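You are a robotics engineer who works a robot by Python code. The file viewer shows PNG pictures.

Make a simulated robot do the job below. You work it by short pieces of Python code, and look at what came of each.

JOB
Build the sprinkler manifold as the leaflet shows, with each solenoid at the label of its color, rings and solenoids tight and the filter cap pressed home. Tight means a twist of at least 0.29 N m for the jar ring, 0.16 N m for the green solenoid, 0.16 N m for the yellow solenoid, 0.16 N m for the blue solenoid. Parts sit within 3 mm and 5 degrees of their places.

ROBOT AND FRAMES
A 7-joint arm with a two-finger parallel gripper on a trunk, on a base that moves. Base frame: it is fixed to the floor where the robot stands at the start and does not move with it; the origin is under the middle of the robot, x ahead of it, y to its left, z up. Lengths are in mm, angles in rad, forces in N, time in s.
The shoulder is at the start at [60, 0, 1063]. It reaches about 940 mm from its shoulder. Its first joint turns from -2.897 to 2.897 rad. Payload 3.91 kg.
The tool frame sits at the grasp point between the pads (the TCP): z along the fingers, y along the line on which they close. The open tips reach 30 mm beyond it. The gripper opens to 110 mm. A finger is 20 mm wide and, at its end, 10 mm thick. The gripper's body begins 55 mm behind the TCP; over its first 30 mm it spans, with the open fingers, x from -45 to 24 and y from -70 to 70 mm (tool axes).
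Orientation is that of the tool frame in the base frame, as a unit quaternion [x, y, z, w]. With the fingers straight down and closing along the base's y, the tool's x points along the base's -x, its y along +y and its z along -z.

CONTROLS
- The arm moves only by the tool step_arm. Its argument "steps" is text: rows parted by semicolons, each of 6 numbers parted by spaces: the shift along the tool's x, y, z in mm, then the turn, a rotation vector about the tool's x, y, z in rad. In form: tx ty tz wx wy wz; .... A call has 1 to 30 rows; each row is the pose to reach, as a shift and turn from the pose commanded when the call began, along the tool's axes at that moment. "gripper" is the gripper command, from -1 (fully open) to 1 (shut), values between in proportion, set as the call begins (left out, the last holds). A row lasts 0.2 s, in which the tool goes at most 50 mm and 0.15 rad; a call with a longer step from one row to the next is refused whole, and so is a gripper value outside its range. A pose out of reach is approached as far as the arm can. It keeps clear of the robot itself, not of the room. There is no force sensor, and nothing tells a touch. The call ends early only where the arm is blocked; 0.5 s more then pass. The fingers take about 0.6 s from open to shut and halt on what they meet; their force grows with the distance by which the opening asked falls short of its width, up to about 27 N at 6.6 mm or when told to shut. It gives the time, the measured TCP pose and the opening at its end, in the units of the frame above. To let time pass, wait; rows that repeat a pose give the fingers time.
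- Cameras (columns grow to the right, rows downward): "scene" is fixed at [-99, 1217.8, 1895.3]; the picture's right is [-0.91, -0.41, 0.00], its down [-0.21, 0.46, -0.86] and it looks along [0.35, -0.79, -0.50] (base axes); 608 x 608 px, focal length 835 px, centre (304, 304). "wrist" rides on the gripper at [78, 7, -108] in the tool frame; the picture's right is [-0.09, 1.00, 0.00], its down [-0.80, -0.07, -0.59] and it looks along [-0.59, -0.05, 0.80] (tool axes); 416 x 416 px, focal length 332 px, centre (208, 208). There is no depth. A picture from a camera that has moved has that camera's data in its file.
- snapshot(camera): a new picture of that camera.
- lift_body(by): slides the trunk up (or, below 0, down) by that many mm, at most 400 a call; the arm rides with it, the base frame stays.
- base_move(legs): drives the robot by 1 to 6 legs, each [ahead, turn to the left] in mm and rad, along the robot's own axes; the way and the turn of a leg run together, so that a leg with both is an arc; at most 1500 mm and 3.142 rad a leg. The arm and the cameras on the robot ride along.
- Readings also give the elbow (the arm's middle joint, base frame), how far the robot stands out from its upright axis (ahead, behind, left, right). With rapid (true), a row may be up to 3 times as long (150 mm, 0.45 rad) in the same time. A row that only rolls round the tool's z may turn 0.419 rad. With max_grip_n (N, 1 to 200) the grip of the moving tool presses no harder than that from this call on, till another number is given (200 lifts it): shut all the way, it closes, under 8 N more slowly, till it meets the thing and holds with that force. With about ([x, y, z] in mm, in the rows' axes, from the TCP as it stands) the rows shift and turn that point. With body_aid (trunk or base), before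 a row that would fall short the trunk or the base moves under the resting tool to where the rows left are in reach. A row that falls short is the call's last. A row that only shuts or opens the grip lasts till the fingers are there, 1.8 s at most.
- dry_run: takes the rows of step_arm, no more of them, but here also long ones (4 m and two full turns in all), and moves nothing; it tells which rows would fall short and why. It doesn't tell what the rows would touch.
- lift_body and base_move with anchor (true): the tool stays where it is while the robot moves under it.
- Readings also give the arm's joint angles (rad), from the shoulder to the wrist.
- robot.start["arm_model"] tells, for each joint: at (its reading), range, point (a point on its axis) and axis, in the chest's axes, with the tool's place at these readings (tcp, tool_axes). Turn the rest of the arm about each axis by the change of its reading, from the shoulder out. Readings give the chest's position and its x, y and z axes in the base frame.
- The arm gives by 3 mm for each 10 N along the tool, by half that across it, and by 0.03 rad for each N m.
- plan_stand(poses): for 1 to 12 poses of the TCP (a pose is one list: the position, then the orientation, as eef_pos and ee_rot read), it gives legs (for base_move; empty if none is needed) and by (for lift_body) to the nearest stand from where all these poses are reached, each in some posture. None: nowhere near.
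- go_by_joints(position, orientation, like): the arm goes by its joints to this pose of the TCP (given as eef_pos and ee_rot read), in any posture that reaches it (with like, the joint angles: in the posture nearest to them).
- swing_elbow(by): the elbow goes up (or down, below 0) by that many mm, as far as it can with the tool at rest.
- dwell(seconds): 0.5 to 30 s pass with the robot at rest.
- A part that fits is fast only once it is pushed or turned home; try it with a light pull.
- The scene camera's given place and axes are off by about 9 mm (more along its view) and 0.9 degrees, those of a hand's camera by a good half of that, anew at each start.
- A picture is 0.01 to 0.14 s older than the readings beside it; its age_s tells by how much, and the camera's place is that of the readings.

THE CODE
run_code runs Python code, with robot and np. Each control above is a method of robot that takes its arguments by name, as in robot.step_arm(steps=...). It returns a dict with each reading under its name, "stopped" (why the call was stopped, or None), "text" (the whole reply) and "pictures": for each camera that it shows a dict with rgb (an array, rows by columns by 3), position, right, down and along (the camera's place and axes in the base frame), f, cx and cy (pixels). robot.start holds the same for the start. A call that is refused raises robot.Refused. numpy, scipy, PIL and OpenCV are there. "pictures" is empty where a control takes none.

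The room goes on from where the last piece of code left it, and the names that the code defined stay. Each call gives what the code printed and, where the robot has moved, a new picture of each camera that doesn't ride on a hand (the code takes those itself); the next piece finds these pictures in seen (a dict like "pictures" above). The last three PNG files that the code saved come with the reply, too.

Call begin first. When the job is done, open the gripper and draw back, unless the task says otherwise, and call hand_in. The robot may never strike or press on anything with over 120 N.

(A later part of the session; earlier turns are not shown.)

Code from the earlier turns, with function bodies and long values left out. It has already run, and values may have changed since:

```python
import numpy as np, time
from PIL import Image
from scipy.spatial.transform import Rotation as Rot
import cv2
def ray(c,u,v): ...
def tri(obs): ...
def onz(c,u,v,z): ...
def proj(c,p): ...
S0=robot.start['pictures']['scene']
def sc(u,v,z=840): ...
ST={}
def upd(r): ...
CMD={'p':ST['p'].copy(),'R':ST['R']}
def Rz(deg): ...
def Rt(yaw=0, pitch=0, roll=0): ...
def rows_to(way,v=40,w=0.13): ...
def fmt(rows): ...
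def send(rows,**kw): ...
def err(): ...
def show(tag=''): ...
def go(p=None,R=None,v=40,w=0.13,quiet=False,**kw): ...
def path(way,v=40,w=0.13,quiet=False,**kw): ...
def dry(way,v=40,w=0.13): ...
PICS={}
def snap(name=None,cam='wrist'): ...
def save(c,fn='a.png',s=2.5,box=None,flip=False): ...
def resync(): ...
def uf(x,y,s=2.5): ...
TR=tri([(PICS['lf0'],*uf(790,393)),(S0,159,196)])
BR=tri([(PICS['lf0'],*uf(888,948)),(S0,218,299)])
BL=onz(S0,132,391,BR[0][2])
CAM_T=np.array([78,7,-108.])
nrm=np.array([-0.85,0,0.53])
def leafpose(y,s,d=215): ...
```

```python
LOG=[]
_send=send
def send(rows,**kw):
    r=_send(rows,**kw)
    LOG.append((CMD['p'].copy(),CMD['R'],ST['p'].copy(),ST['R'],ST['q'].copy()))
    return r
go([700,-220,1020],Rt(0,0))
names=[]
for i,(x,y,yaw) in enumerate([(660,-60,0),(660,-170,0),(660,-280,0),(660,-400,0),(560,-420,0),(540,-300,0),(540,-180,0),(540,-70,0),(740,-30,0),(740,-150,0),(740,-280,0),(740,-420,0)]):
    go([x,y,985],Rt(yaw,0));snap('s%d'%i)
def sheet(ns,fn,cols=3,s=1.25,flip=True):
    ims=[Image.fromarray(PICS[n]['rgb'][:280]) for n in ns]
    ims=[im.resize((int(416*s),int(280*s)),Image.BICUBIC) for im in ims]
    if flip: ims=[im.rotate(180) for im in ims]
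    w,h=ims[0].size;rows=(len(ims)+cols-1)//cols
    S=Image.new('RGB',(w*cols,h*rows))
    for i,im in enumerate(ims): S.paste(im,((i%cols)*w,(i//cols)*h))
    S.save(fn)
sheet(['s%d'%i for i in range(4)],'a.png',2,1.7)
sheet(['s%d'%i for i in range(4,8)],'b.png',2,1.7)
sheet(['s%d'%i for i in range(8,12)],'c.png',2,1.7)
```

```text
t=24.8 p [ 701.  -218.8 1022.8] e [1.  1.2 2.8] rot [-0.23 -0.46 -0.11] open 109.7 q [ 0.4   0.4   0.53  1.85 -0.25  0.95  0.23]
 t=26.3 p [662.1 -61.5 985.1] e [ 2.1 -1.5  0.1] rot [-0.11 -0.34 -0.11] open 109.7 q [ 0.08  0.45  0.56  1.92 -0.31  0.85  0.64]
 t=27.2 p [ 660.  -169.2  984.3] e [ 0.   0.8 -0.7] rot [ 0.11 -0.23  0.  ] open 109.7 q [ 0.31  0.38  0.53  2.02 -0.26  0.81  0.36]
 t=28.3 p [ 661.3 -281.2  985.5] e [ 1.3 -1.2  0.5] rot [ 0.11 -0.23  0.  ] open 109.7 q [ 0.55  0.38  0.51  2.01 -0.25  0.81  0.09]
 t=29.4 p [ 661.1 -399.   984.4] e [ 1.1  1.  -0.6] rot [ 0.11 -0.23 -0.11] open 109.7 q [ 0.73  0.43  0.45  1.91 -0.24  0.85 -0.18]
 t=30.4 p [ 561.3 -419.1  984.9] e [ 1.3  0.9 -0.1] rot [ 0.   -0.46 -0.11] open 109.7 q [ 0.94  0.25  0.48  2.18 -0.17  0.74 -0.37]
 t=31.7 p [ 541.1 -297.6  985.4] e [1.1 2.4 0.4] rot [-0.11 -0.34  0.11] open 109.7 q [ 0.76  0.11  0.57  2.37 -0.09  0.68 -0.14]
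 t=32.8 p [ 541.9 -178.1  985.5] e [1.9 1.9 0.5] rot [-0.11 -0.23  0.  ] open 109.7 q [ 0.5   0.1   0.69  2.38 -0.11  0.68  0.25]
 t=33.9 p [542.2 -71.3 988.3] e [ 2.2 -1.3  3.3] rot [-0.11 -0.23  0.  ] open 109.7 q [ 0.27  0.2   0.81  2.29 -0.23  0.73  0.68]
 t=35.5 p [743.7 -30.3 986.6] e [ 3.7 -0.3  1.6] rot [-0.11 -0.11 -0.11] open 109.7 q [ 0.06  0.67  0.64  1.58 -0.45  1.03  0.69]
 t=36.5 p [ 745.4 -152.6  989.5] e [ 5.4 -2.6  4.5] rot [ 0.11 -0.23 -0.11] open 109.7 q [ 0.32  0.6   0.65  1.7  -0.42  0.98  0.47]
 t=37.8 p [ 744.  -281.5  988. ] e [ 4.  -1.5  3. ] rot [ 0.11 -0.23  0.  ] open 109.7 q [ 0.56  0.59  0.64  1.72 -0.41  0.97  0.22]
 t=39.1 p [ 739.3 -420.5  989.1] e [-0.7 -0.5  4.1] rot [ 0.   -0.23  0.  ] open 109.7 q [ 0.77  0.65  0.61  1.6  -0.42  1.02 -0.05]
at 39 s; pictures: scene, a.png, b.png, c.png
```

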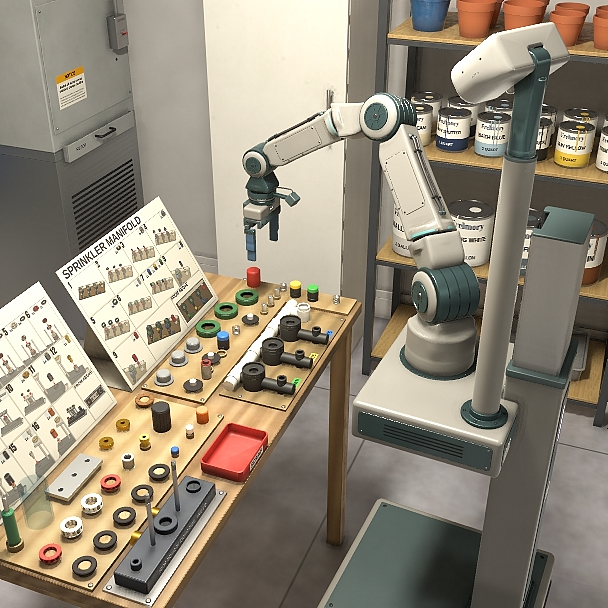

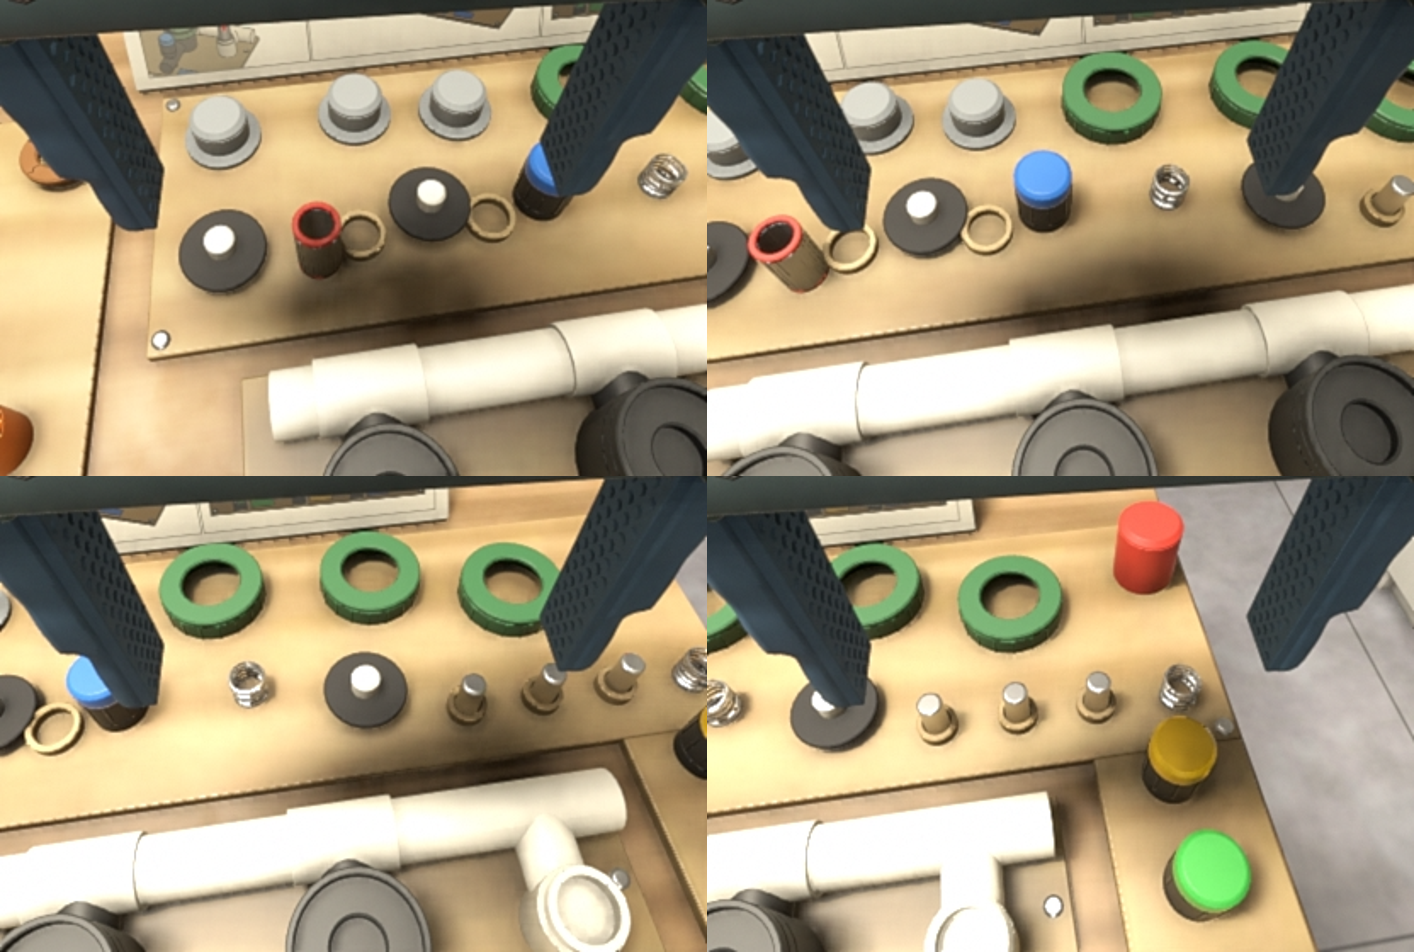

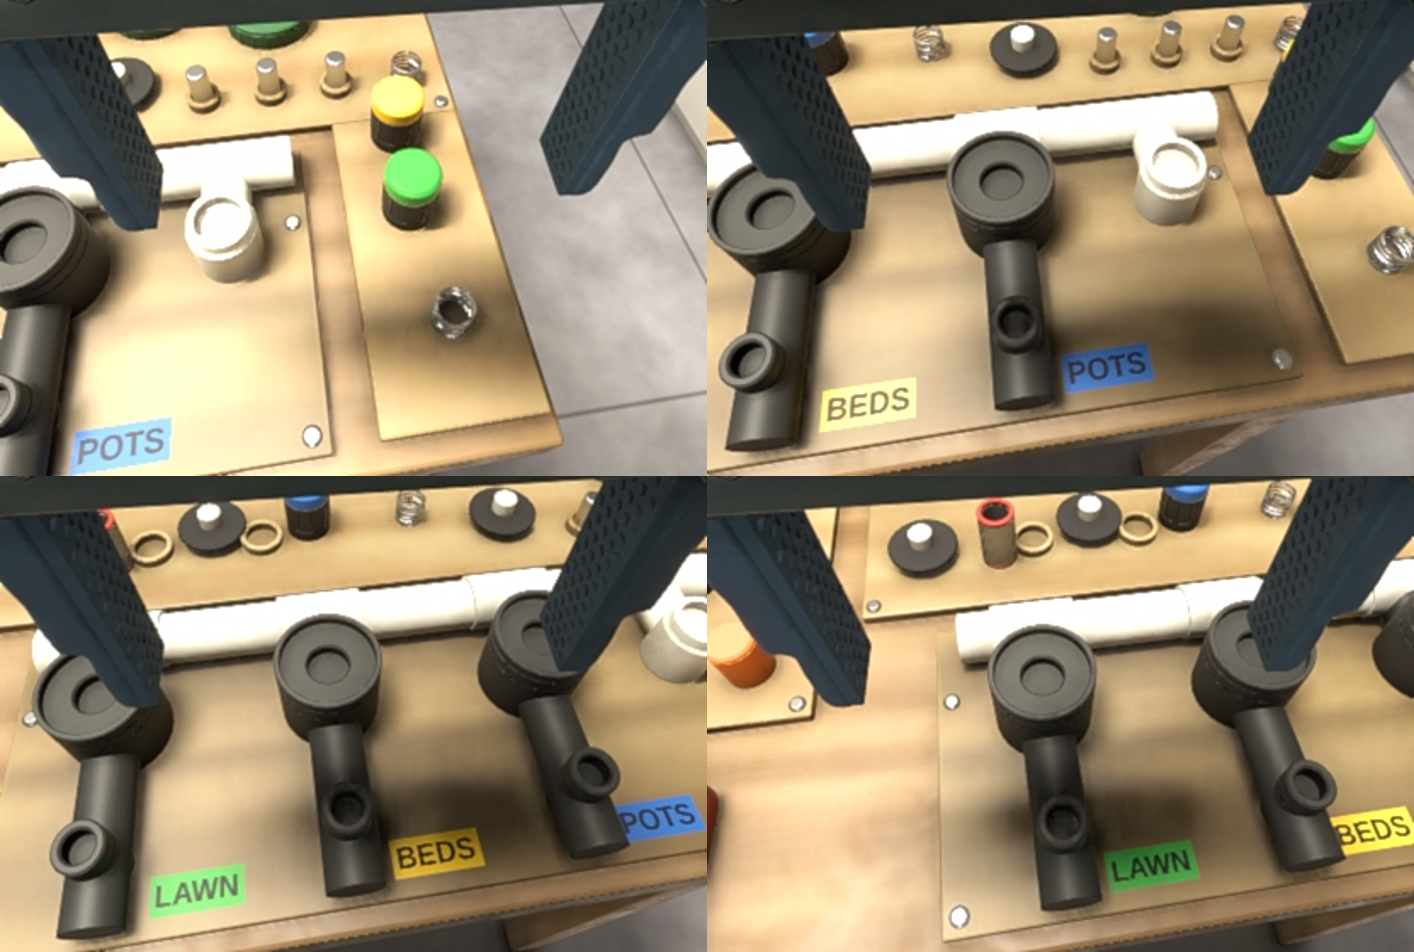

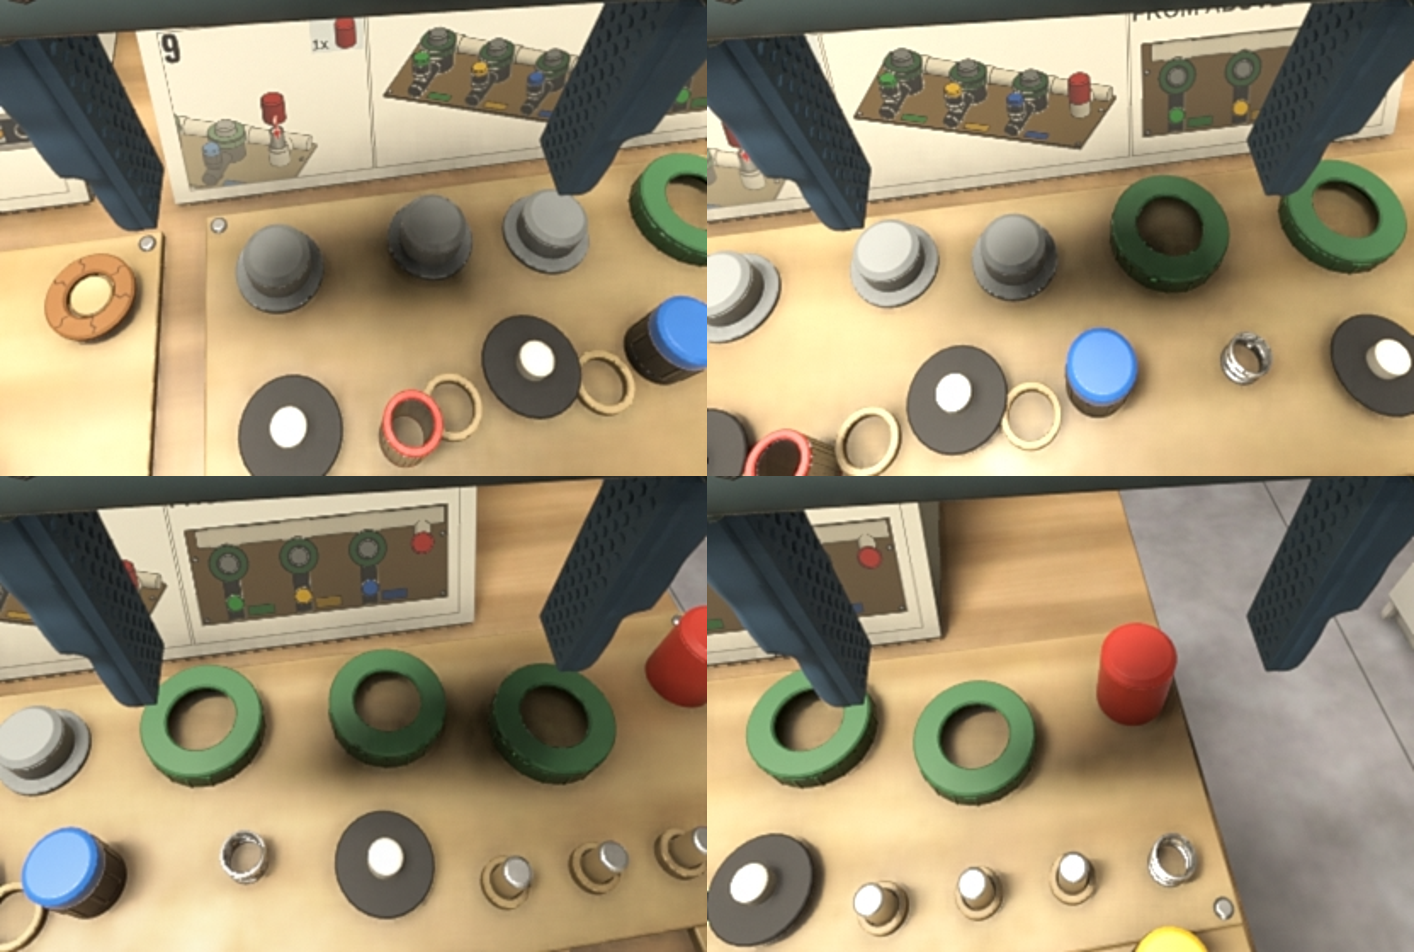

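```python
def hold(n=1,**kw): return send([(CMD['p'].copy(),CMD['R'])]*n,**kw)
for i in range(3):
    hold(2);show('hold')
r=upd(robot.dwell(seconds=2));show('dwell');print(r['text'])
for d in [(1,0,0),(1,0,0),(1,0,0),(-1,0,0),(-1,0,0),(-1,0,0),(0,1,0),(0,1,0),(0,-1,0),(0,-1,0),(0,0,1),(0,0,1),(0,0,-1),(0,0,-1)]:
    go(CMD['p']+d,quiet=True);c=snap();show(str(d));
print(c['position'],c['right'],c['along'])
```

```text
hold t=39.6 p [ 739.4 -420.5  988.8] e [-0.6 -0.5  3.8] rot [ 0.   -0.23 -0.11] open 109.7 q [ 0.77  0.65  0.61  1.6  -0.42  1.02 -0.05]
hold t=40.1 p [ 739.5 -420.5  988.7] e [-0.5 -0.5  3.7] rot [ 0.   -0.23 -0.11] open 109.7 q [ 0.77  0.65  0.61  1.6  -0.42  1.02 -0.05]
hold t=40.6 p [ 739.5 -420.5  988.7] e [-0.5 -0.5  3.7] rot [ 0.   -0.23 -0.11] open 109.7 q [ 0.77  0.65  0.61  1.6  -0.42  1.02 -0.05]
dwell t=42.6 p [ 739.5 -420.5  988.7] e [-0.5 -0.5  3.7] rot [ 0.   -0.23 -0.11] open 109.7 q [ 0.77  0.65  0.61  1.6  -0.42  1.02 -0.05]
time: 42.6
eef_pos: [739.5, -420.5, 988.7]
ee_rot: [0.001, 1.0, 0.0, 0.002]
opening: 109.7
joint angles: [0.768, 0.651, 0.609, 1.597, -0.419, 1.021, -0.051]
elbow: [426.1, -389.2, 1344.8]
trunk travel left (down, up): [-508.0, 102.0]
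robot x, y, heading: [167.3, -221.9, -0.017]
stands out: [621.0, 253.0, 258.0, 258.0]
chest position: [167.6, -221.5, 1060.8]
chest axes: [[0.9999, -0.0173, -0.0001], [0.0173, 0.9999, 0.0], [0.0001, 0.0, 1.0]]
(1, 0, 0) t=43.2 p [ 742.5 -420.7  986.7] e [ 1.5 -0.7  1.7] rot [ 0.   -0.23 -0.11] open 109.7 q [ 0.76  0.66  0.61  1.59 -0.42  1.02 -0.05]
(1, 0, 0) t=43.8 p [ 742.9 -420.5  987.4] e [ 0.9 -0.5  2.4] rot [ 0.   -0.23 -0.11] open 109.7 q [ 0.76  0.66  0.61  1.58 -0.42  1.03 -0.05]
(1, 0, 0) t=44.4 p [ 744.8 -421.3  985.9] e [ 1.8 -1.3  0.9] rot [ 0.   -0.23 -0.11] open 109.7 q [ 0.76  0.66  0.61  1.58 -0.42  1.03 -0.05]
(-1, 0, 0) t=44.7 p [ 742.8 -420.1  987.2] e [ 0.8 -0.1  2.2] rot [ 0.   -0.23 -0.11] open 109.7 q [ 0.76  0.66  0.61  1.58 -0.42  1.03 -0.05]
(-1, 0, 0) t=45.6 p [ 741.9 -419.8  988. ] e [0.9 0.2 3. ] rot [-0.11 -0.23  0.  ] open 109.7 q [ 0.78  0.67  0.63  1.59 -0.44  1.03 -0.04]
(-1, 0, 0) t=45.8 p [ 741.8 -420.3  987.7] e [ 1.8 -0.3  2.7] rot [-0.11 -0.11  0.  ] open 109.7 q [ 0.78  0.67  0.63  1.59 -0.44  1.03 -0.04]
(0, 1, 0) t=46.3 p [ 742.5 -419.6  986.9] e [ 2.5 -0.6  1.9] rot [ 0.   -0.11 -0.11] open 109.7 q [ 0.78  0.67  0.63  1.59 -0.44  1.03 -0.04]
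(0, 1, 0) t=46.9 p [ 741.8 -417.8  987.5] e [1.8 0.2 2.5] rot [ 0.   -0.11 -0.11] open 109.7 q [ 0.78  0.66  0.63  1.59 -0.44  1.03 -0.03]
(0, -1, 0) t=47.3 p [ 740.8 -420.1  987.6] e [ 0.8 -1.1  2.6] rot [ 0.   -0.23  0.  ] open 109.7 q [ 0.78  0.66  0.63  1.59 -0.44  1.03 -0.04]
(0, -1, 0) t=47.8 p [ 741.6 -420.5  987.2] e [ 1.6 -0.5  2.2] rot [ 0.   -0.11 -0.11] open 109.7 q [ 0.78  0.67  0.63  1.59 -0.44  1.03 -0.04]
(0, 0, 1) t=48.2 p [ 742.1 -422.   988.2] e [ 2.1 -2.   2.2] rot [ 0.   -0.11 -0.11] open 109.7 q [ 0.78  0.66  0.63  1.59 -0.44  1.03 -0.04]
(0, 0, 1) t=48.6 p [ 742.7 -421.2  988.8] e [ 2.7 -1.2  1.8] rot [ 0.   -0.11 -0.11] open 109.7 q [ 0.78  0.66  0.63  1.59 -0.44  1.03 -0.04]
(0, 0, -1) t=49.1 p [ 742.1 -421.7  990. ] e [ 2.1 -1.7  4. ] rot [ 0.   -0.11 -0.11] open 109.7 q [ 0.78  0.66  0.63  1.59 -0.44  1.03 -0.04]
(0, 0, -1) t=49.6 p [ 741.3 -421.3  986.7] e [ 1.3 -1.3  1.7] rot [ 0.   -0.11 -0.11] open 109.7 q [ 0.78  0.66  0.63  1.59 -0.44  1.03 -0.04]
[ 664.1 -414.7 1094.8] [ 0.09  1.   -0.  ] [ 0.59 -0.05 -0.8 ]
at 50 s; pictures: scene
```

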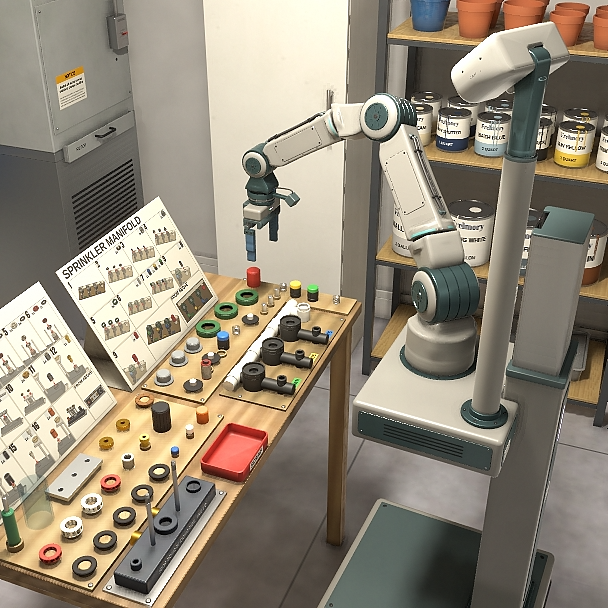

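```python
from scipy.optimize import least_squares
def fit_off(L,apply=True):
    P=np.array([l[0] for l in L]);M=np.array([l[2] for l in L]);c=CMD['p'].copy()
    def f(x):
        Ro=Rot.from_rotvec(x[3:]);r1=(Ro.apply(P-c)+c+x[:3]-M)/1.0
        r2=np.array([(l[3]*(Ro*l[1]).inv()).as_rotvec() for l in L])/0.002
        return np.r_[r1.ravel(),r2.ravel()]
    s=least_squares(f,np.zeros(6));x=s.x
    n=len(L);print('off',x[:3],np.degrees(x[3:]),'res pos',s.fun[:3*n].reshape(-1,3).std(0),'rot deg',np.degrees(s.fun[3*n:].reshape(-1,3).std(0)*0.002))
    return x,c
x,c0=fit_off(LOG)
def apply_off(x,c0):
    Ro=Rot.from_rotvec(x[3:]);T=lambda p:Ro.apply(p-c0)+c0+x[:3]
    CMD['p']=T(CMD['p']);CMD['R']=Ro*CMD['R']
    for i,l in enumerate(LOG): LOG[i]=(T(l[0]),Ro*l[1])+l[2:]
    for c in PICS.values():
        if 'cp' in c: c['cp']=T(c['cp']);c['cR']=Ro*c['cR']
for i in range(12): PICS['s%d'%i]['cp']=LOG[i+1][0].copy();PICS['s%d'%i]['cR']=LOG[i+1][1]
apply_off(x,c0)
_snap=snap
def snap(name=None,cam='wrist'):
    c=_snap(name,cam);c['cp']=CMD['p'].copy();c['cR']=CMD['R'];c['q']=ST['q'].copy();return c
k=12
for (x,y,yaw) in [(700,-400,-45),(700,-330,-90),(700,-200,-90),(700,-80,-90),(570,-100,-90),(570,-210,-90),(570,-330,-90),(570,-260,-135),(570,-260,45),(570,-330,90),(570,-210,90),(570,-100,90),(720,-80,90),(720,-200,90),(720,-330,90),(690,-420,90),(690,-300,140),(690,-120,140)]:
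    go([x,y,975],Rt(yaw,0),quiet=True);hold(2);show('s%d'%k);snap('s%d'%k);k+=1
sheet(['s%d'%i for i in range(12,21)],'a.png',3,1.15)
sheet(['s%d'%i for i in range(21,30)],'b.png',3,1.15)
```

```text
off [ 1.39 -0.5   2.26] [-0.02 -0.22 -0.09] res pos [1.25 1.06 1.29] rot deg [0.08 0.09 0.06]
s12 t=51.9 p [ 700.6 -400.3  976.3] e [ 0.6 -0.3  1.3] rot [ 0.06 -0.15  0.23] open 109.7 q [ 0.67  0.53  0.44  1.78 -0.28  0.89  0.65]
s13 t=54.2 p [ 699.5 -331.1  974.9] e [-0.5 -1.1 -0.1] rot [-0.24 -0.08  0.  ] open 109.7 q [ 0.42  0.46  0.27  1.86 -0.17  0.84  1.49]
s14 t=56.0 p [ 700.3 -199.8  976.3] e [0.3 0.2 1.3] rot [-0.4  -0.08  0.08] open 109.7 q [ 0.19  0.45  0.32  1.9  -0.19  0.83  1.79]
s15 t=57.5 p [699.  -81.3 976.7] e [-1.  -1.3  1.7] rot [-0.24 -0.08 -0.  ] open 109.7 q [-0.04  0.49  0.36  1.83 -0.23  0.86  2.05]
s16 t=59.3 p [ 569.6 -101.2  974.3] e [-0.4 -1.2 -0.7] rot [-0.32 -0.16 -0.  ] open 109.7 q [-0.02  0.22  0.38  2.25 -0.13  0.69  2.05]
s17 t=60.8 p [ 569.4 -208.9  975.5] e [-0.6  1.1  0.5] rot [-0.16 -0.   -0.  ] open 109.7 q [ 0.2   0.16  0.28  2.32 -0.08  0.66  1.7 ]
s18 t=62.5 p [ 567.7 -330.   973.5] e [-2.3  0.  -1.5] rot [-0.24 -0.08 -0.16] open 109.7 q [ 0.42  0.19  0.15  2.28 -0.05  0.67  1.32]
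s19 t=64.8 p [ 568.3 -259.6  975.9] e [-1.7  0.4  0.9] rot [-0.12 -0.3  -0.08] open 109.7 q [ 0.17  0.16  0.09  2.32 -0.02  0.66  2.27]
s20 t=68.3 p [ 569.9 -261.2  974.9] e [-0.1 -1.2 -0.1] rot [-0.17 -0.19  0.18] open 109.7 q [ 0.67  0.19  0.62  2.31 -0.18  0.67 -0.71]
s21 t=70.6 p [ 570.7 -331.1  975.6] e [ 0.7 -1.1  0.6] rot [0.   0.16 0.  ] open 109.7 q [ 0.92  0.25  0.7   2.27 -0.24  0.7  -1.64]
s22 t=72.1 p [ 568.3 -210.   976.4] e [-1.7  0.   1.4] rot [0.   0.16 0.  ] open 109.7 q [ 0.65  0.21  0.77  2.32 -0.23  0.69 -1.3 ]
s23 t=73.6 p [ 570.6 -100.7  975.9] e [ 0.6 -0.7  0.9] rot [ 0.    0.16 -0.16] open 109.7 q [ 0.35  0.28  0.79  2.25 -0.3   0.72 -0.93]
s24 t=75.3 p [720.8 -79.  974.9] e [ 0.8  1.  -0.1] rot [-0.08  0.08  0.  ] open 109.7 q [ 0.2   0.62  0.68  1.75 -0.47  0.95 -0.92]
s25 t=76.8 p [ 718.6 -200.2  974.8] e [-1.4 -0.2 -0.2] rot [-0.08  0.08  0.  ] open 109.7 q [ 0.45  0.56  0.68  1.83 -0.44  0.91 -1.16]
s26 t=78.5 p [ 718.8 -330.   975.3] e [-1.2  0.   0.3] rot [-0.08  0.08  0.  ] open 109.7 q [ 0.7   0.58  0.68  1.79 -0.45  0.93 -1.42]
s27 t=80.0 p [ 690.  -421.3  975.1] e [ 0.  -1.3  0.1] rot [-0.08  0.08  0.  ] open 109.7 q [ 0.88  0.58  0.66  1.79 -0.43  0.93 -1.62]
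s28 t=82.3 p [ 689.8 -300.9  973.4] e [-0.2 -0.9 -1.6] rot [0.04 0.11 0.01] open 109.7 q [ 0.84  0.59  0.91  1.91 -0.58  0.93 -2.11]
s29 t=84.3 p [ 690.8 -122.2  974.7] e [ 0.8 -2.2 -0.3] rot [-0.07  0.15  0.01] open 109.7 q [ 0.44  0.59  0.89  1.89 -0.57  0.93 -1.74]
at 84 s; pictures: scene, a.png, b.png
```

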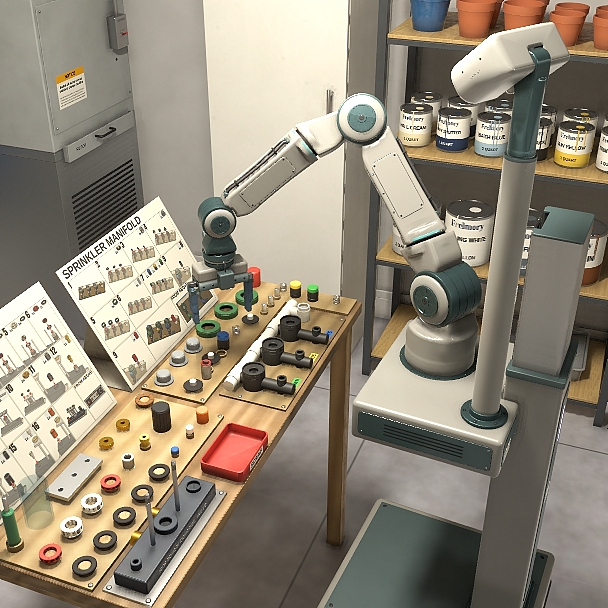

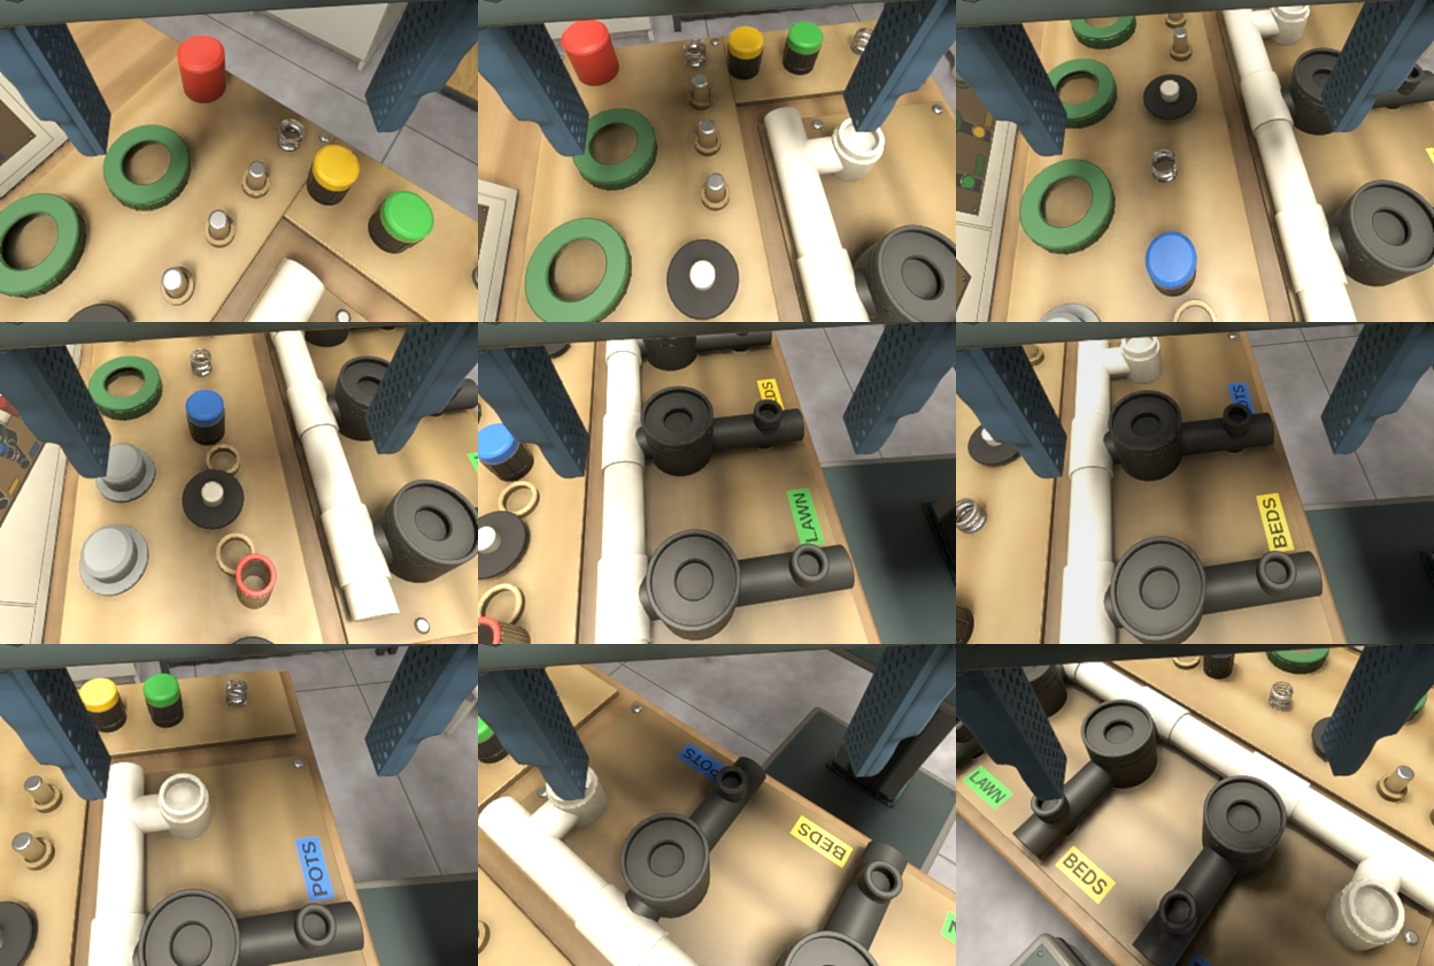

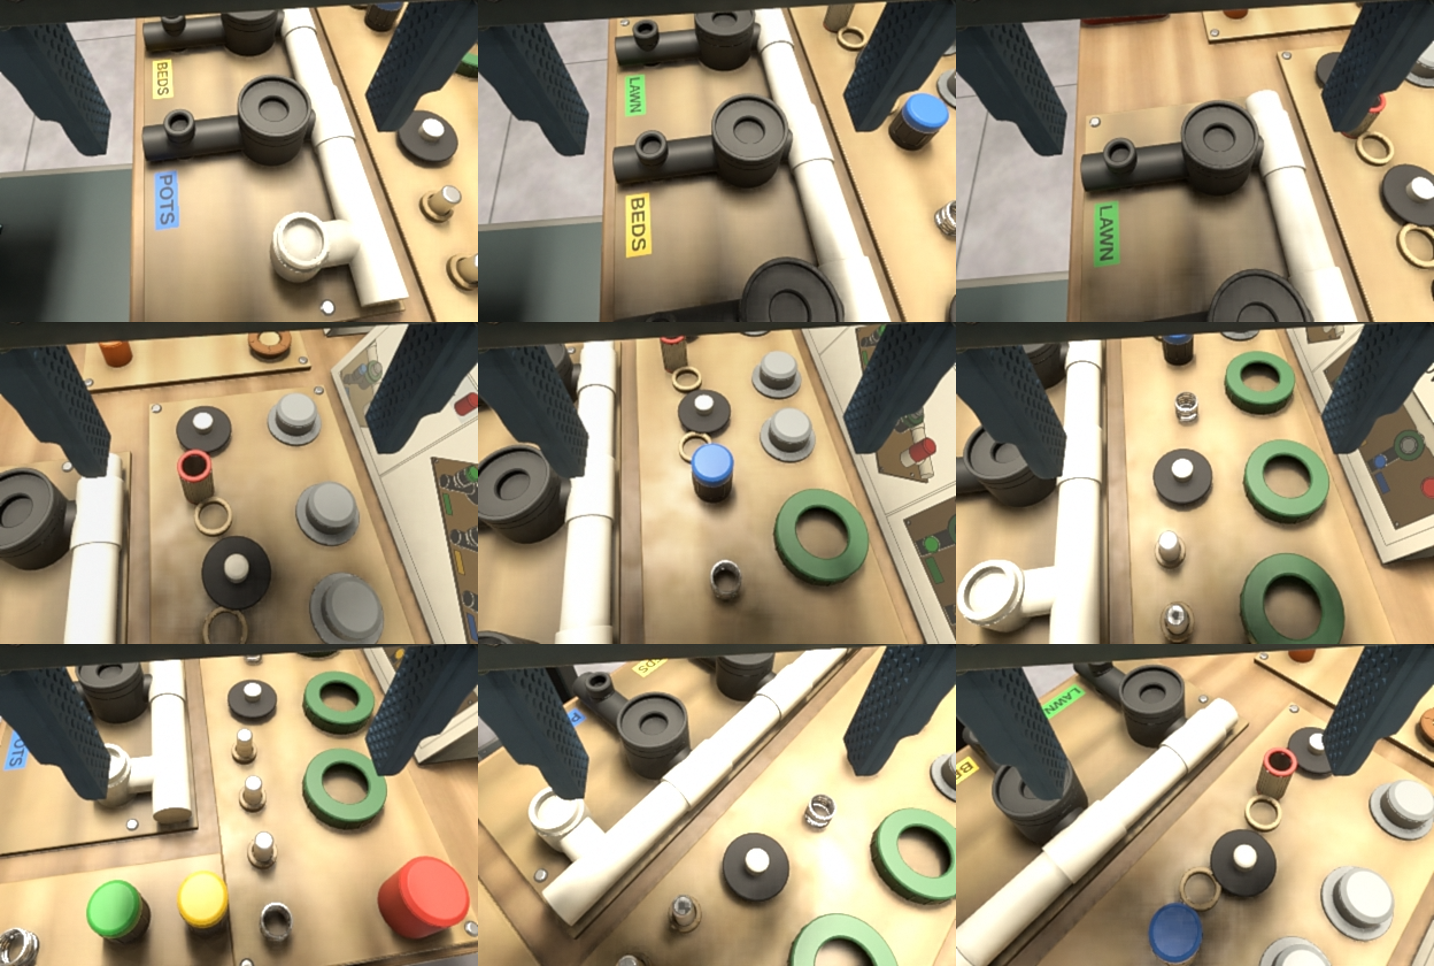

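```python
def F(n,x,y,s=1.7): return (PICS[n],416-x/s,280-y/s)
G=dict(
d1=[F('s0',218,241),F('s8',288,427),F('s24',203,99,1.15)],d2=[F('s0',431,193),F('s8',537,358),F('s24',236,245,1.15)],d3=[F('s2',365,204),F('s10',385,381),F('s26',226,145,1.15)],
scr=[F('s0',317,223),F('s8',411,422),F('s24',194,144,1.15)],
b1=[F('s0',218,118),F('s8',276,253),F('s24',297,85,1.15)],b2=[F('s0',354,93),F('s8',434,224),F('s24',333,179,1.15)],b3=[F('s0',459,90),F('s8',556,215),F('s25',314,104,1.15)],
blue=[F('s1',335,175),F('s9',394,362),F('s25',234,141,1.15)],
r1=[F('s1',404,91),F('s9',462,226),F('s2',211,109)],r2=[F('s2',370,96),F('s10',387,226),F('s9',636,208)],r3=[F('s2',512,107),F('s10',555,241),F('s11',267,257)],
sp1=[F('s1',463,179),F('s9',540,352),F('s25',247,255,1.15)],sp2=[F('s3',474,205),F('s11',465,379),F('s27',277,276,1.15)],sp3=[F('s4',455,309),F('s5',690,245),F('s18',236,43,1.15)],
p1=[F('s2',474,209),F('s10',517,395),F('s3',223,229)],p2=[F('s2',550,198),F('s10',613,380),F('s3',309,217)],p3=[F('s2',632,188),F('s3',391,207),F('s11',368,391)],
cap=[F('s3',443,49),F('s11',431,175),F('s27',428,246,1.15)],yel=[F('s3',476,269),F('s4',397,95),F('s27',203,253,1.15)],grn=[F('s3',504,392),F('s4',412,173),F('s27',112,262,1.15)],
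hou=[F('s2',583,432),F('s4',220,223),F('s5',471,162)],
v1=[F('s7',335,195),F('s23',263,136,1.15)],v2=[F('s6',327,185),F('s22',270,128,1.15)],v3=[F('s5',294,176),F('s21',274,106,1.15)],
o1=[F('s7',355,345),F('s6',79,373)],o2=[F('s6',346,333),F('s7',601,309),F('s5',41,361)],o3=[F('s5',309,320),F('s6',593,295)],
lawn=[F('s6',197,414),F('s7',446,393)],beds=[F('s5',161,405),F('s6',437,378)])
P0={}
for n,o in G.items():
    P0[n],e=tri(o);print(n,P0[n],e)
for n in ['s0','s13','s25']:
    c=PICS[n];Ri=c['tR'].inv();print(Ri.apply(c['position']-c['tp']),Ri.apply(c['right'])*100,Ri.apply(c['down'])*100,Ri.apply(c['along'])*100,c['f'])
```

```text
d1 [702.87  -1.87 853.09] [2.21, 1.42, 1.33]
d2 [ 718.47 -103.33  853.18] [2.45, 1.87, 1.21]
d3 [ 714.23 -290.78  854.68] [1.58, 1.8, 0.82]
scr [697.61 -47.42 872.37] [2.6, 1.87, 1.2]
b1 [771.52   1.24 857.47] [2.63, 1.51, 1.4]
b2 [780.37 -71.43 857.85] [2.23, 1.05, 1.27]
b3 [ 780.62 -131.24  852.05] [1.09, 2.46, 2.18]
blue [ 718.77 -166.33  869.38] [1.62, 2.12, 1.05]
r1 [ 788.45 -211.06  840.29] [0.57, 0.42, 0.2]
r2 [ 791.17 -302.03  838.27] [0.31, 0.55, 0.29]
r3 [ 775.62 -382.64  838.49] [0.5, 0.44, 0.18]
sp1 [ 721.19 -229.23  851.74] [1.75, 2.55, 1.32]
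sp2 [ 709.37 -463.06  848.99] [1.32, 1.96, 0.99]
sp3 [ 560.6  -460.51  850.67] [2.43, 4.36, 2.26]
p1 [ 706.86 -343.05  849.85] [0.67, 0.44, 1.08]
p2 [ 709.76 -382.87  848.68] [1.44, 0.92, 0.81]
p3 [ 710.63 -423.4   849.76] [1.32, 0.99, 1.46]
cap [ 787.26 -459.71  876.58] [1.62, 3.93, 2.6]
yel [ 669.63 -451.4   865.3 ] [0.84, 0.78, 1.09]
grn [ 622.08 -451.7   864.67] [0.79, 1.14, 1.31]
hou [ 608.84 -361.61  858.29] [0.95, 2.5, 2.33]
v1 [586.49 -67.24 877.72] [0.16, 0.16]
v2 [ 590.89 -171.76  876.71] [0.17, 0.17]
v3 [ 597.93 -277.62  878.22] [0.64, 0.64]
o1 [527.03 -70.69 858.45] [1.01, 1.01]
o2 [ 533.33 -174.98  858.35] [1.37, 0.24, 1.2]
o3 [ 539.62 -280.3   858.83] [1.39, 1.39]
lawn [ 513.58 -109.69  824.65] [0.15, 0.15]
beds [ 519.81 -214.15  826.22] [1.3, 1.3]
[  77.46    6.13 -108.98] [-9.   99.6  -0.06] [-80.14  -7.28 -59.37] [-59.14  -5.29  80.47] 332.5
[  78.35    7.85 -107.02] [-8.97 99.6   0.04] [-80.    -7.19 -59.56] [-59.32  -5.37  80.33] 332.5
[  78.55    7.15 -108.38] [-8.85 99.61 -0.1 ] [-79.98  -7.17 -59.61] [-59.38  -5.2   80.29] 332.5
at 84 s; pictures: none, as the robot has not moved
```

```python
ns=['s%d'%i for i in range(30)]
def camR(c): return Rot.from_matrix(np.c_[c['right'],c['down'],c['along']])
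X0R=Rot.concatenate([PICS[n]['tR'].inv()*camR(PICS[n]) for n in ns]).mean()
X0p=np.mean([PICS[n]['tR'].inv().apply(PICS[n]['position']-PICS[n]['tp']) for n in ns],0)
print(X0p,X0R.as_matrix())
def tool_meas(c):
    R2=camR(c)*X0R.inv();p2=c['position']-R2.apply(X0p)
    R=Rot.concatenate([R2,c['tR']]).mean();return (p2+c['tp'])/2,R,p2-c['tp'],np.degrees((R2*c['tR'].inv()).as_rotvec())
D=np.array([np.r_[tool_meas(PICS[n])[2],tool_meas(PICS[n])[3]] for n in ns]);print('diff std',D.std(0))
X={'p':X0p.copy(),'R':X0R}
def mkcam(tp,tR,Xp=None,XR=None,rgb=None):
    Xp=X['p'] if Xp is None else Xp;XR=X['R'] if XR is None else XR
    M=(tR*XR).as_matrix()
    return dict(position=tp+tR.apply(Xp),right=M[:,0],down=M[:,1],along=M[:,2],f=332.5,cx=208.,cy=208.,rgb=rgb)
keys=list(G)
def f(x):
    Xp=X0p+x[:3];XR=X0R*Rot.from_rotvec(x[3:6]);res=[x[:3]/5,x[3:6]/0.01]
    for i,k in enumerate(keys):
        for c,u,v in G[k]:
            tp,tR=tool_meas(c)[:2];res.append(proj(mkcam(tp,tR,Xp,XR),x[6+3*i:9+3*i])-[u,v])
    return np.concatenate(res)
s=least_squares(f,np.r_[np.zeros(6),np.concatenate([P0[k] for k in keys])],loss='soft_l1')
print(s.x[:3],np.degrees(s.x[3:6]),s.fun[6:].std())
X['p']=X0p+s.x[:3];X['R']=X0R*Rot.from_rotvec(s.x[3:6])
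for i,k in enumerate(keys): P0[k]=s.x[6+3*i:9+3*i].copy();print(k,P0[k])
def cam(n):
    c=PICS[n] if isinstance(n,str) else n
    tp,tR=(c['bp'],c['bR']) if 'bp' in c else tool_meas(c)[:2]
    return mkcam(tp,tR,rgb=c['rgb'])
def crop(n,p,half=40,out=330,curves=None,gain=1.0):
    c=cam(n);u,v=proj(c,p);s=out/(2*half)
    M=np.array([[-s,0,out/2+s*(u-0.5)-0.5],[0,-s,out/2+s*(v-0.5)-0.5]])
    im=cv2.warpAffine(c['rgb'],M,(out,out),flags=cv2.INTER_CUBIC)
    if gain!=1: im=(255*(im/255.)**(1/gain)).astype(np.uint8)
    im=np.ascontiguousarray(im)
    for cv in (curves or []):
        col=(255,0,255)
        if isinstance(cv,tuple): cv,col=cv
        q=proj(c,cv)-0.5;q=q@M[:,:2].T+M[:,2]
        for a in q: cv2.circle(im,(int(a[0]*16),int(a[1]*16)),14,col,-1,cv2.LINE_AA,4)
    if isinstance(n,str): cv2.putText(im,n,(3,14),0,0.5,(255,255,0),1)
    return im
def grid(ims,fn,cols=4):
    h,w=ims[0].shape[:2];rows=(len(ims)+cols-1)//cols
    S=np.zeros((h*rows,w*cols,3),np.uint8)
    for i,im in enumerate(ims): S[(i//cols)*h:(i//cols+1)*h,(i%cols)*w:(i%cols+1)*w]=im
    Image.fromarray(S).save(fn)
dz=np.array([0,0,-8])
grid([crop('s0',P0['d2']+dz),crop('s6',P0['d2']+dz,25),crop('s0',P0['b2']+dz,30),crop('s1',P0['r1']),crop('s1',P0['sp1']+dz,20),crop('s3',P0['p2']+dz,20),crop('s1',P0['blue']+dz*2),crop('s0',P0['scr']+dz*2),crop('s6',P0['v2']+dz,50,gain=1.6),crop('s6',P0['o2'],30,gain=1.6),crop('s5',P0['hou']+dz,35),crop('s3',P0['cap']+2*dz,35)],'a.png')
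```

```text
[  77.72    6.68 -107.78] [[-0.09 -0.8  -0.59]
 [ 1.   -0.07 -0.05]
 [ 0.   -0.59  0.8 ]]
diff std [0.88 0.65 0.86 0.06 0.07 0.09]
[ 1.35  0.76 -0.71] [ 0.97 -0.1   0.26] 0.7519439152752313
d1 [700.26   0.34 842.01]
d2 [ 716.1  -105.17  842.47]
d3 [ 712.69 -290.7   843.31]
scr [694.78 -46.69 862.87]
b1 [772.4    3.7  844.76]
b2 [781.09 -72.23 846.11]
b3 [ 779.86 -133.15  842.88]
blue [ 717.92 -165.73  858.6 ]
r1 [ 783.6  -210.22  836.62]
r2 [ 785.62 -301.55  835.39]
r3 [ 769.42 -381.57  837.2 ]
sp1 [ 720.09 -231.38  839.54]
sp2 [ 708.1  -465.12  835.55]
sp3 [ 558.42 -463.81  838.73]
p1 [ 701.12 -341.92  849.38]
p2 [ 703.47 -381.73  848.67]
p3 [ 704.75 -422.12  848.49]
cap [ 790.07 -461.93  863.06]
yel [ 667.5  -452.74  856.73]
grn [ 618.31 -452.71  857.6 ]
hou [ 603.44 -360.77  855.84]
v1 [587.75 -66.76 865.31]
v2 [ 591.65 -170.76  865.03]
v3 [ 599.01 -275.38  864.65]
o1 [521.67 -69.67 859.75]
o2 [ 527.44 -173.61  858.75]
o3 [ 533.45 -278.79  858.41]
lawn [ 507.65 -108.4   826.12]
beds [ 513.39 -212.52  826.21]
at 84 s; pictures: a.png
```

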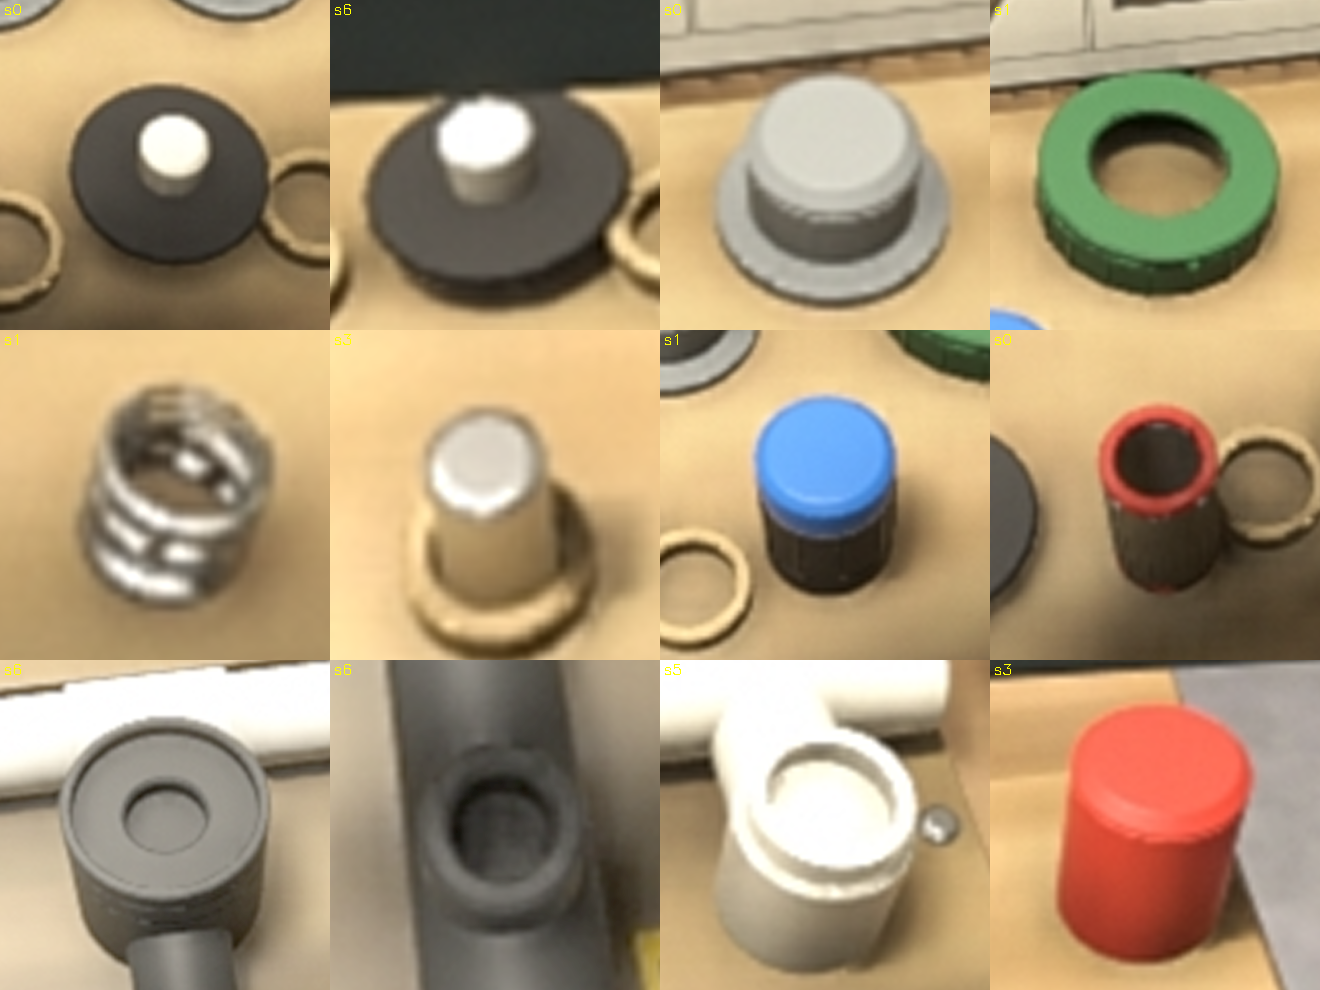

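```python
from scipy.ndimage import map_coordinates, gaussian_filter, gaussian_filter1d
from scipy.sparse import lil_matrix
# finger mask for open hand
st=np.array([PICS[n]['rgb'].astype(float) for n in ns])
mx=np.percentile(st[...,0],85,axis=0)
MASK=(mx<105).astype(np.uint8);MASK[275:]=1
MASK=cv2.morphologyEx(MASK,cv2.MORPH_OPEN,np.ones((5,5),np.uint8));MASK=cv2.dilate(MASK,np.ones((9,9),np.uint8))
Image.fromarray(MASK*255).save('b.png')
def circ(x,y,z,r,az): return np.stack([x+r*np.cos(az),y+r*np.sin(az),z+0*az],-1)
def getimg(c):
    if 'fl' not in c: c['fl']=[gaussian_filter(c['rgb'][...,k].astype(np.float32),0.5) for k in range(3)]
    return c['fl']
def find_edges(pic,cm,pts,pts2,rng,minc=6,mask=None,sign=0):
    q=proj(cm,pts);t=proj(cm,pts2)-q;t/=np.linalg.norm(t,axis=1)[:,None];n=np.c_[t[:,1],-t[:,0]]
    ctr=q.mean(0)
    s=np.arange(-rng-1,rng+1.01,0.25);S=q[:,None]+n[:,None]*s[None,:,None]-0.5
    pr=np.stack([map_coordinates(im,[S[...,1],S[...,0]],order=1,mode='nearest') for im in getimg(pic)],-1)
    g=gaussian_filter1d(pr,2,axis=1,order=1)*4
    m=np.linalg.norm(g,axis=-1)
    if sign: m=m*(np.sign(g.sum(-1))==sign)
    pk=np.zeros_like(m,bool);pk[:,1:-1]=(m[:,1:-1]>=m[:,:-2])&(m[:,1:-1]>m[:,2:]);pk[:,np.abs(s)>rng]=False
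    sc=m*pk*np.exp(-0.5*(s/(rng*0.7))**2)
    i=sc.argmax(1);k=np.arange(len(q));i=np.clip(i,1,len(s)-2)
    a,b,c_=m[k,i-1],m[k,i],m[k,i+1];off=0.5*(a-c_)/np.minimum(a-2*b+c_,-1e-6)
    d=s[i]+np.clip(off,-1,1)*0.25;e=q+n*d[:,None]
    ok=(sc.max(1)>0)&(b>minc)&(q[:,0]>4)&(q[:,0]<412)&(q[:,1]>4)&(q[:,1]<412)
    if mask is not None:
        qi=np.clip(q.astype(int),0,415);ok&=mask[qi[:,1],qi[:,0]]==0
    return e,n,ok
def arc(cm,x,y,part,N=36):
    az=np.arange(N)*2*np.pi/N;a0=np.arctan2(y-cm['position'][1],x-cm['position'][0]);cs=np.cos(az-a0)
    if part=='far': return az[cs>0.1]
    if part=='near': return az[cs<-0.1]
    return az
# feature types: name:(members, part, r, z)
TY={'stub':(['d1','d2','d3'],'far',6.5,842),'discF':(['d1','d2','d3'],'far',20,832),
'flange':(['b1','b2','b3'],'near',20,827),'ringin':(['r1','r2','r3'],'all',17,838),'ringout':(['r1','r2','r3'],'far',29,837),
'solF':(['blue','yel','grn'],'far',13.5,857),'scrin':(['scr'],'all',8,863),'vout':(['v1','v2','v3'],'far',24,866),'vrim':(['v1','v2','v3'],'far',22,866),'vhole':(['v1','v2','v3'],'all',10,862)}
def overlay(n,k,half=40,gain=1,TYP=None):
    cm=cam(n);cv=[]
    for t,(mem,part,r,z) in (TYP or TY).items():
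        if k in mem: cv.append(circ(*P0[k][:2],z,r,arc(cm,*P0[k][:2],part)))
    return crop(n,P0[k]+[0,0,-5],half,curves=cv,gain=gain)
grid([overlay('s0','d2'),overlay('s24','d2'),overlay('s0','b2'),overlay('s1','r1'),overlay('s25','r1'),overlay('s1','blue'),overlay('s0','scr'),overlay('s6','v2',50,1.6),overlay('s22','v2',50,1.6),overlay('s17','v2',55,1.6),overlay('s4','grn'),overlay('s26','r2')],'a.png')
```

```text
at 84 s; pictures: b.png, a.png
```

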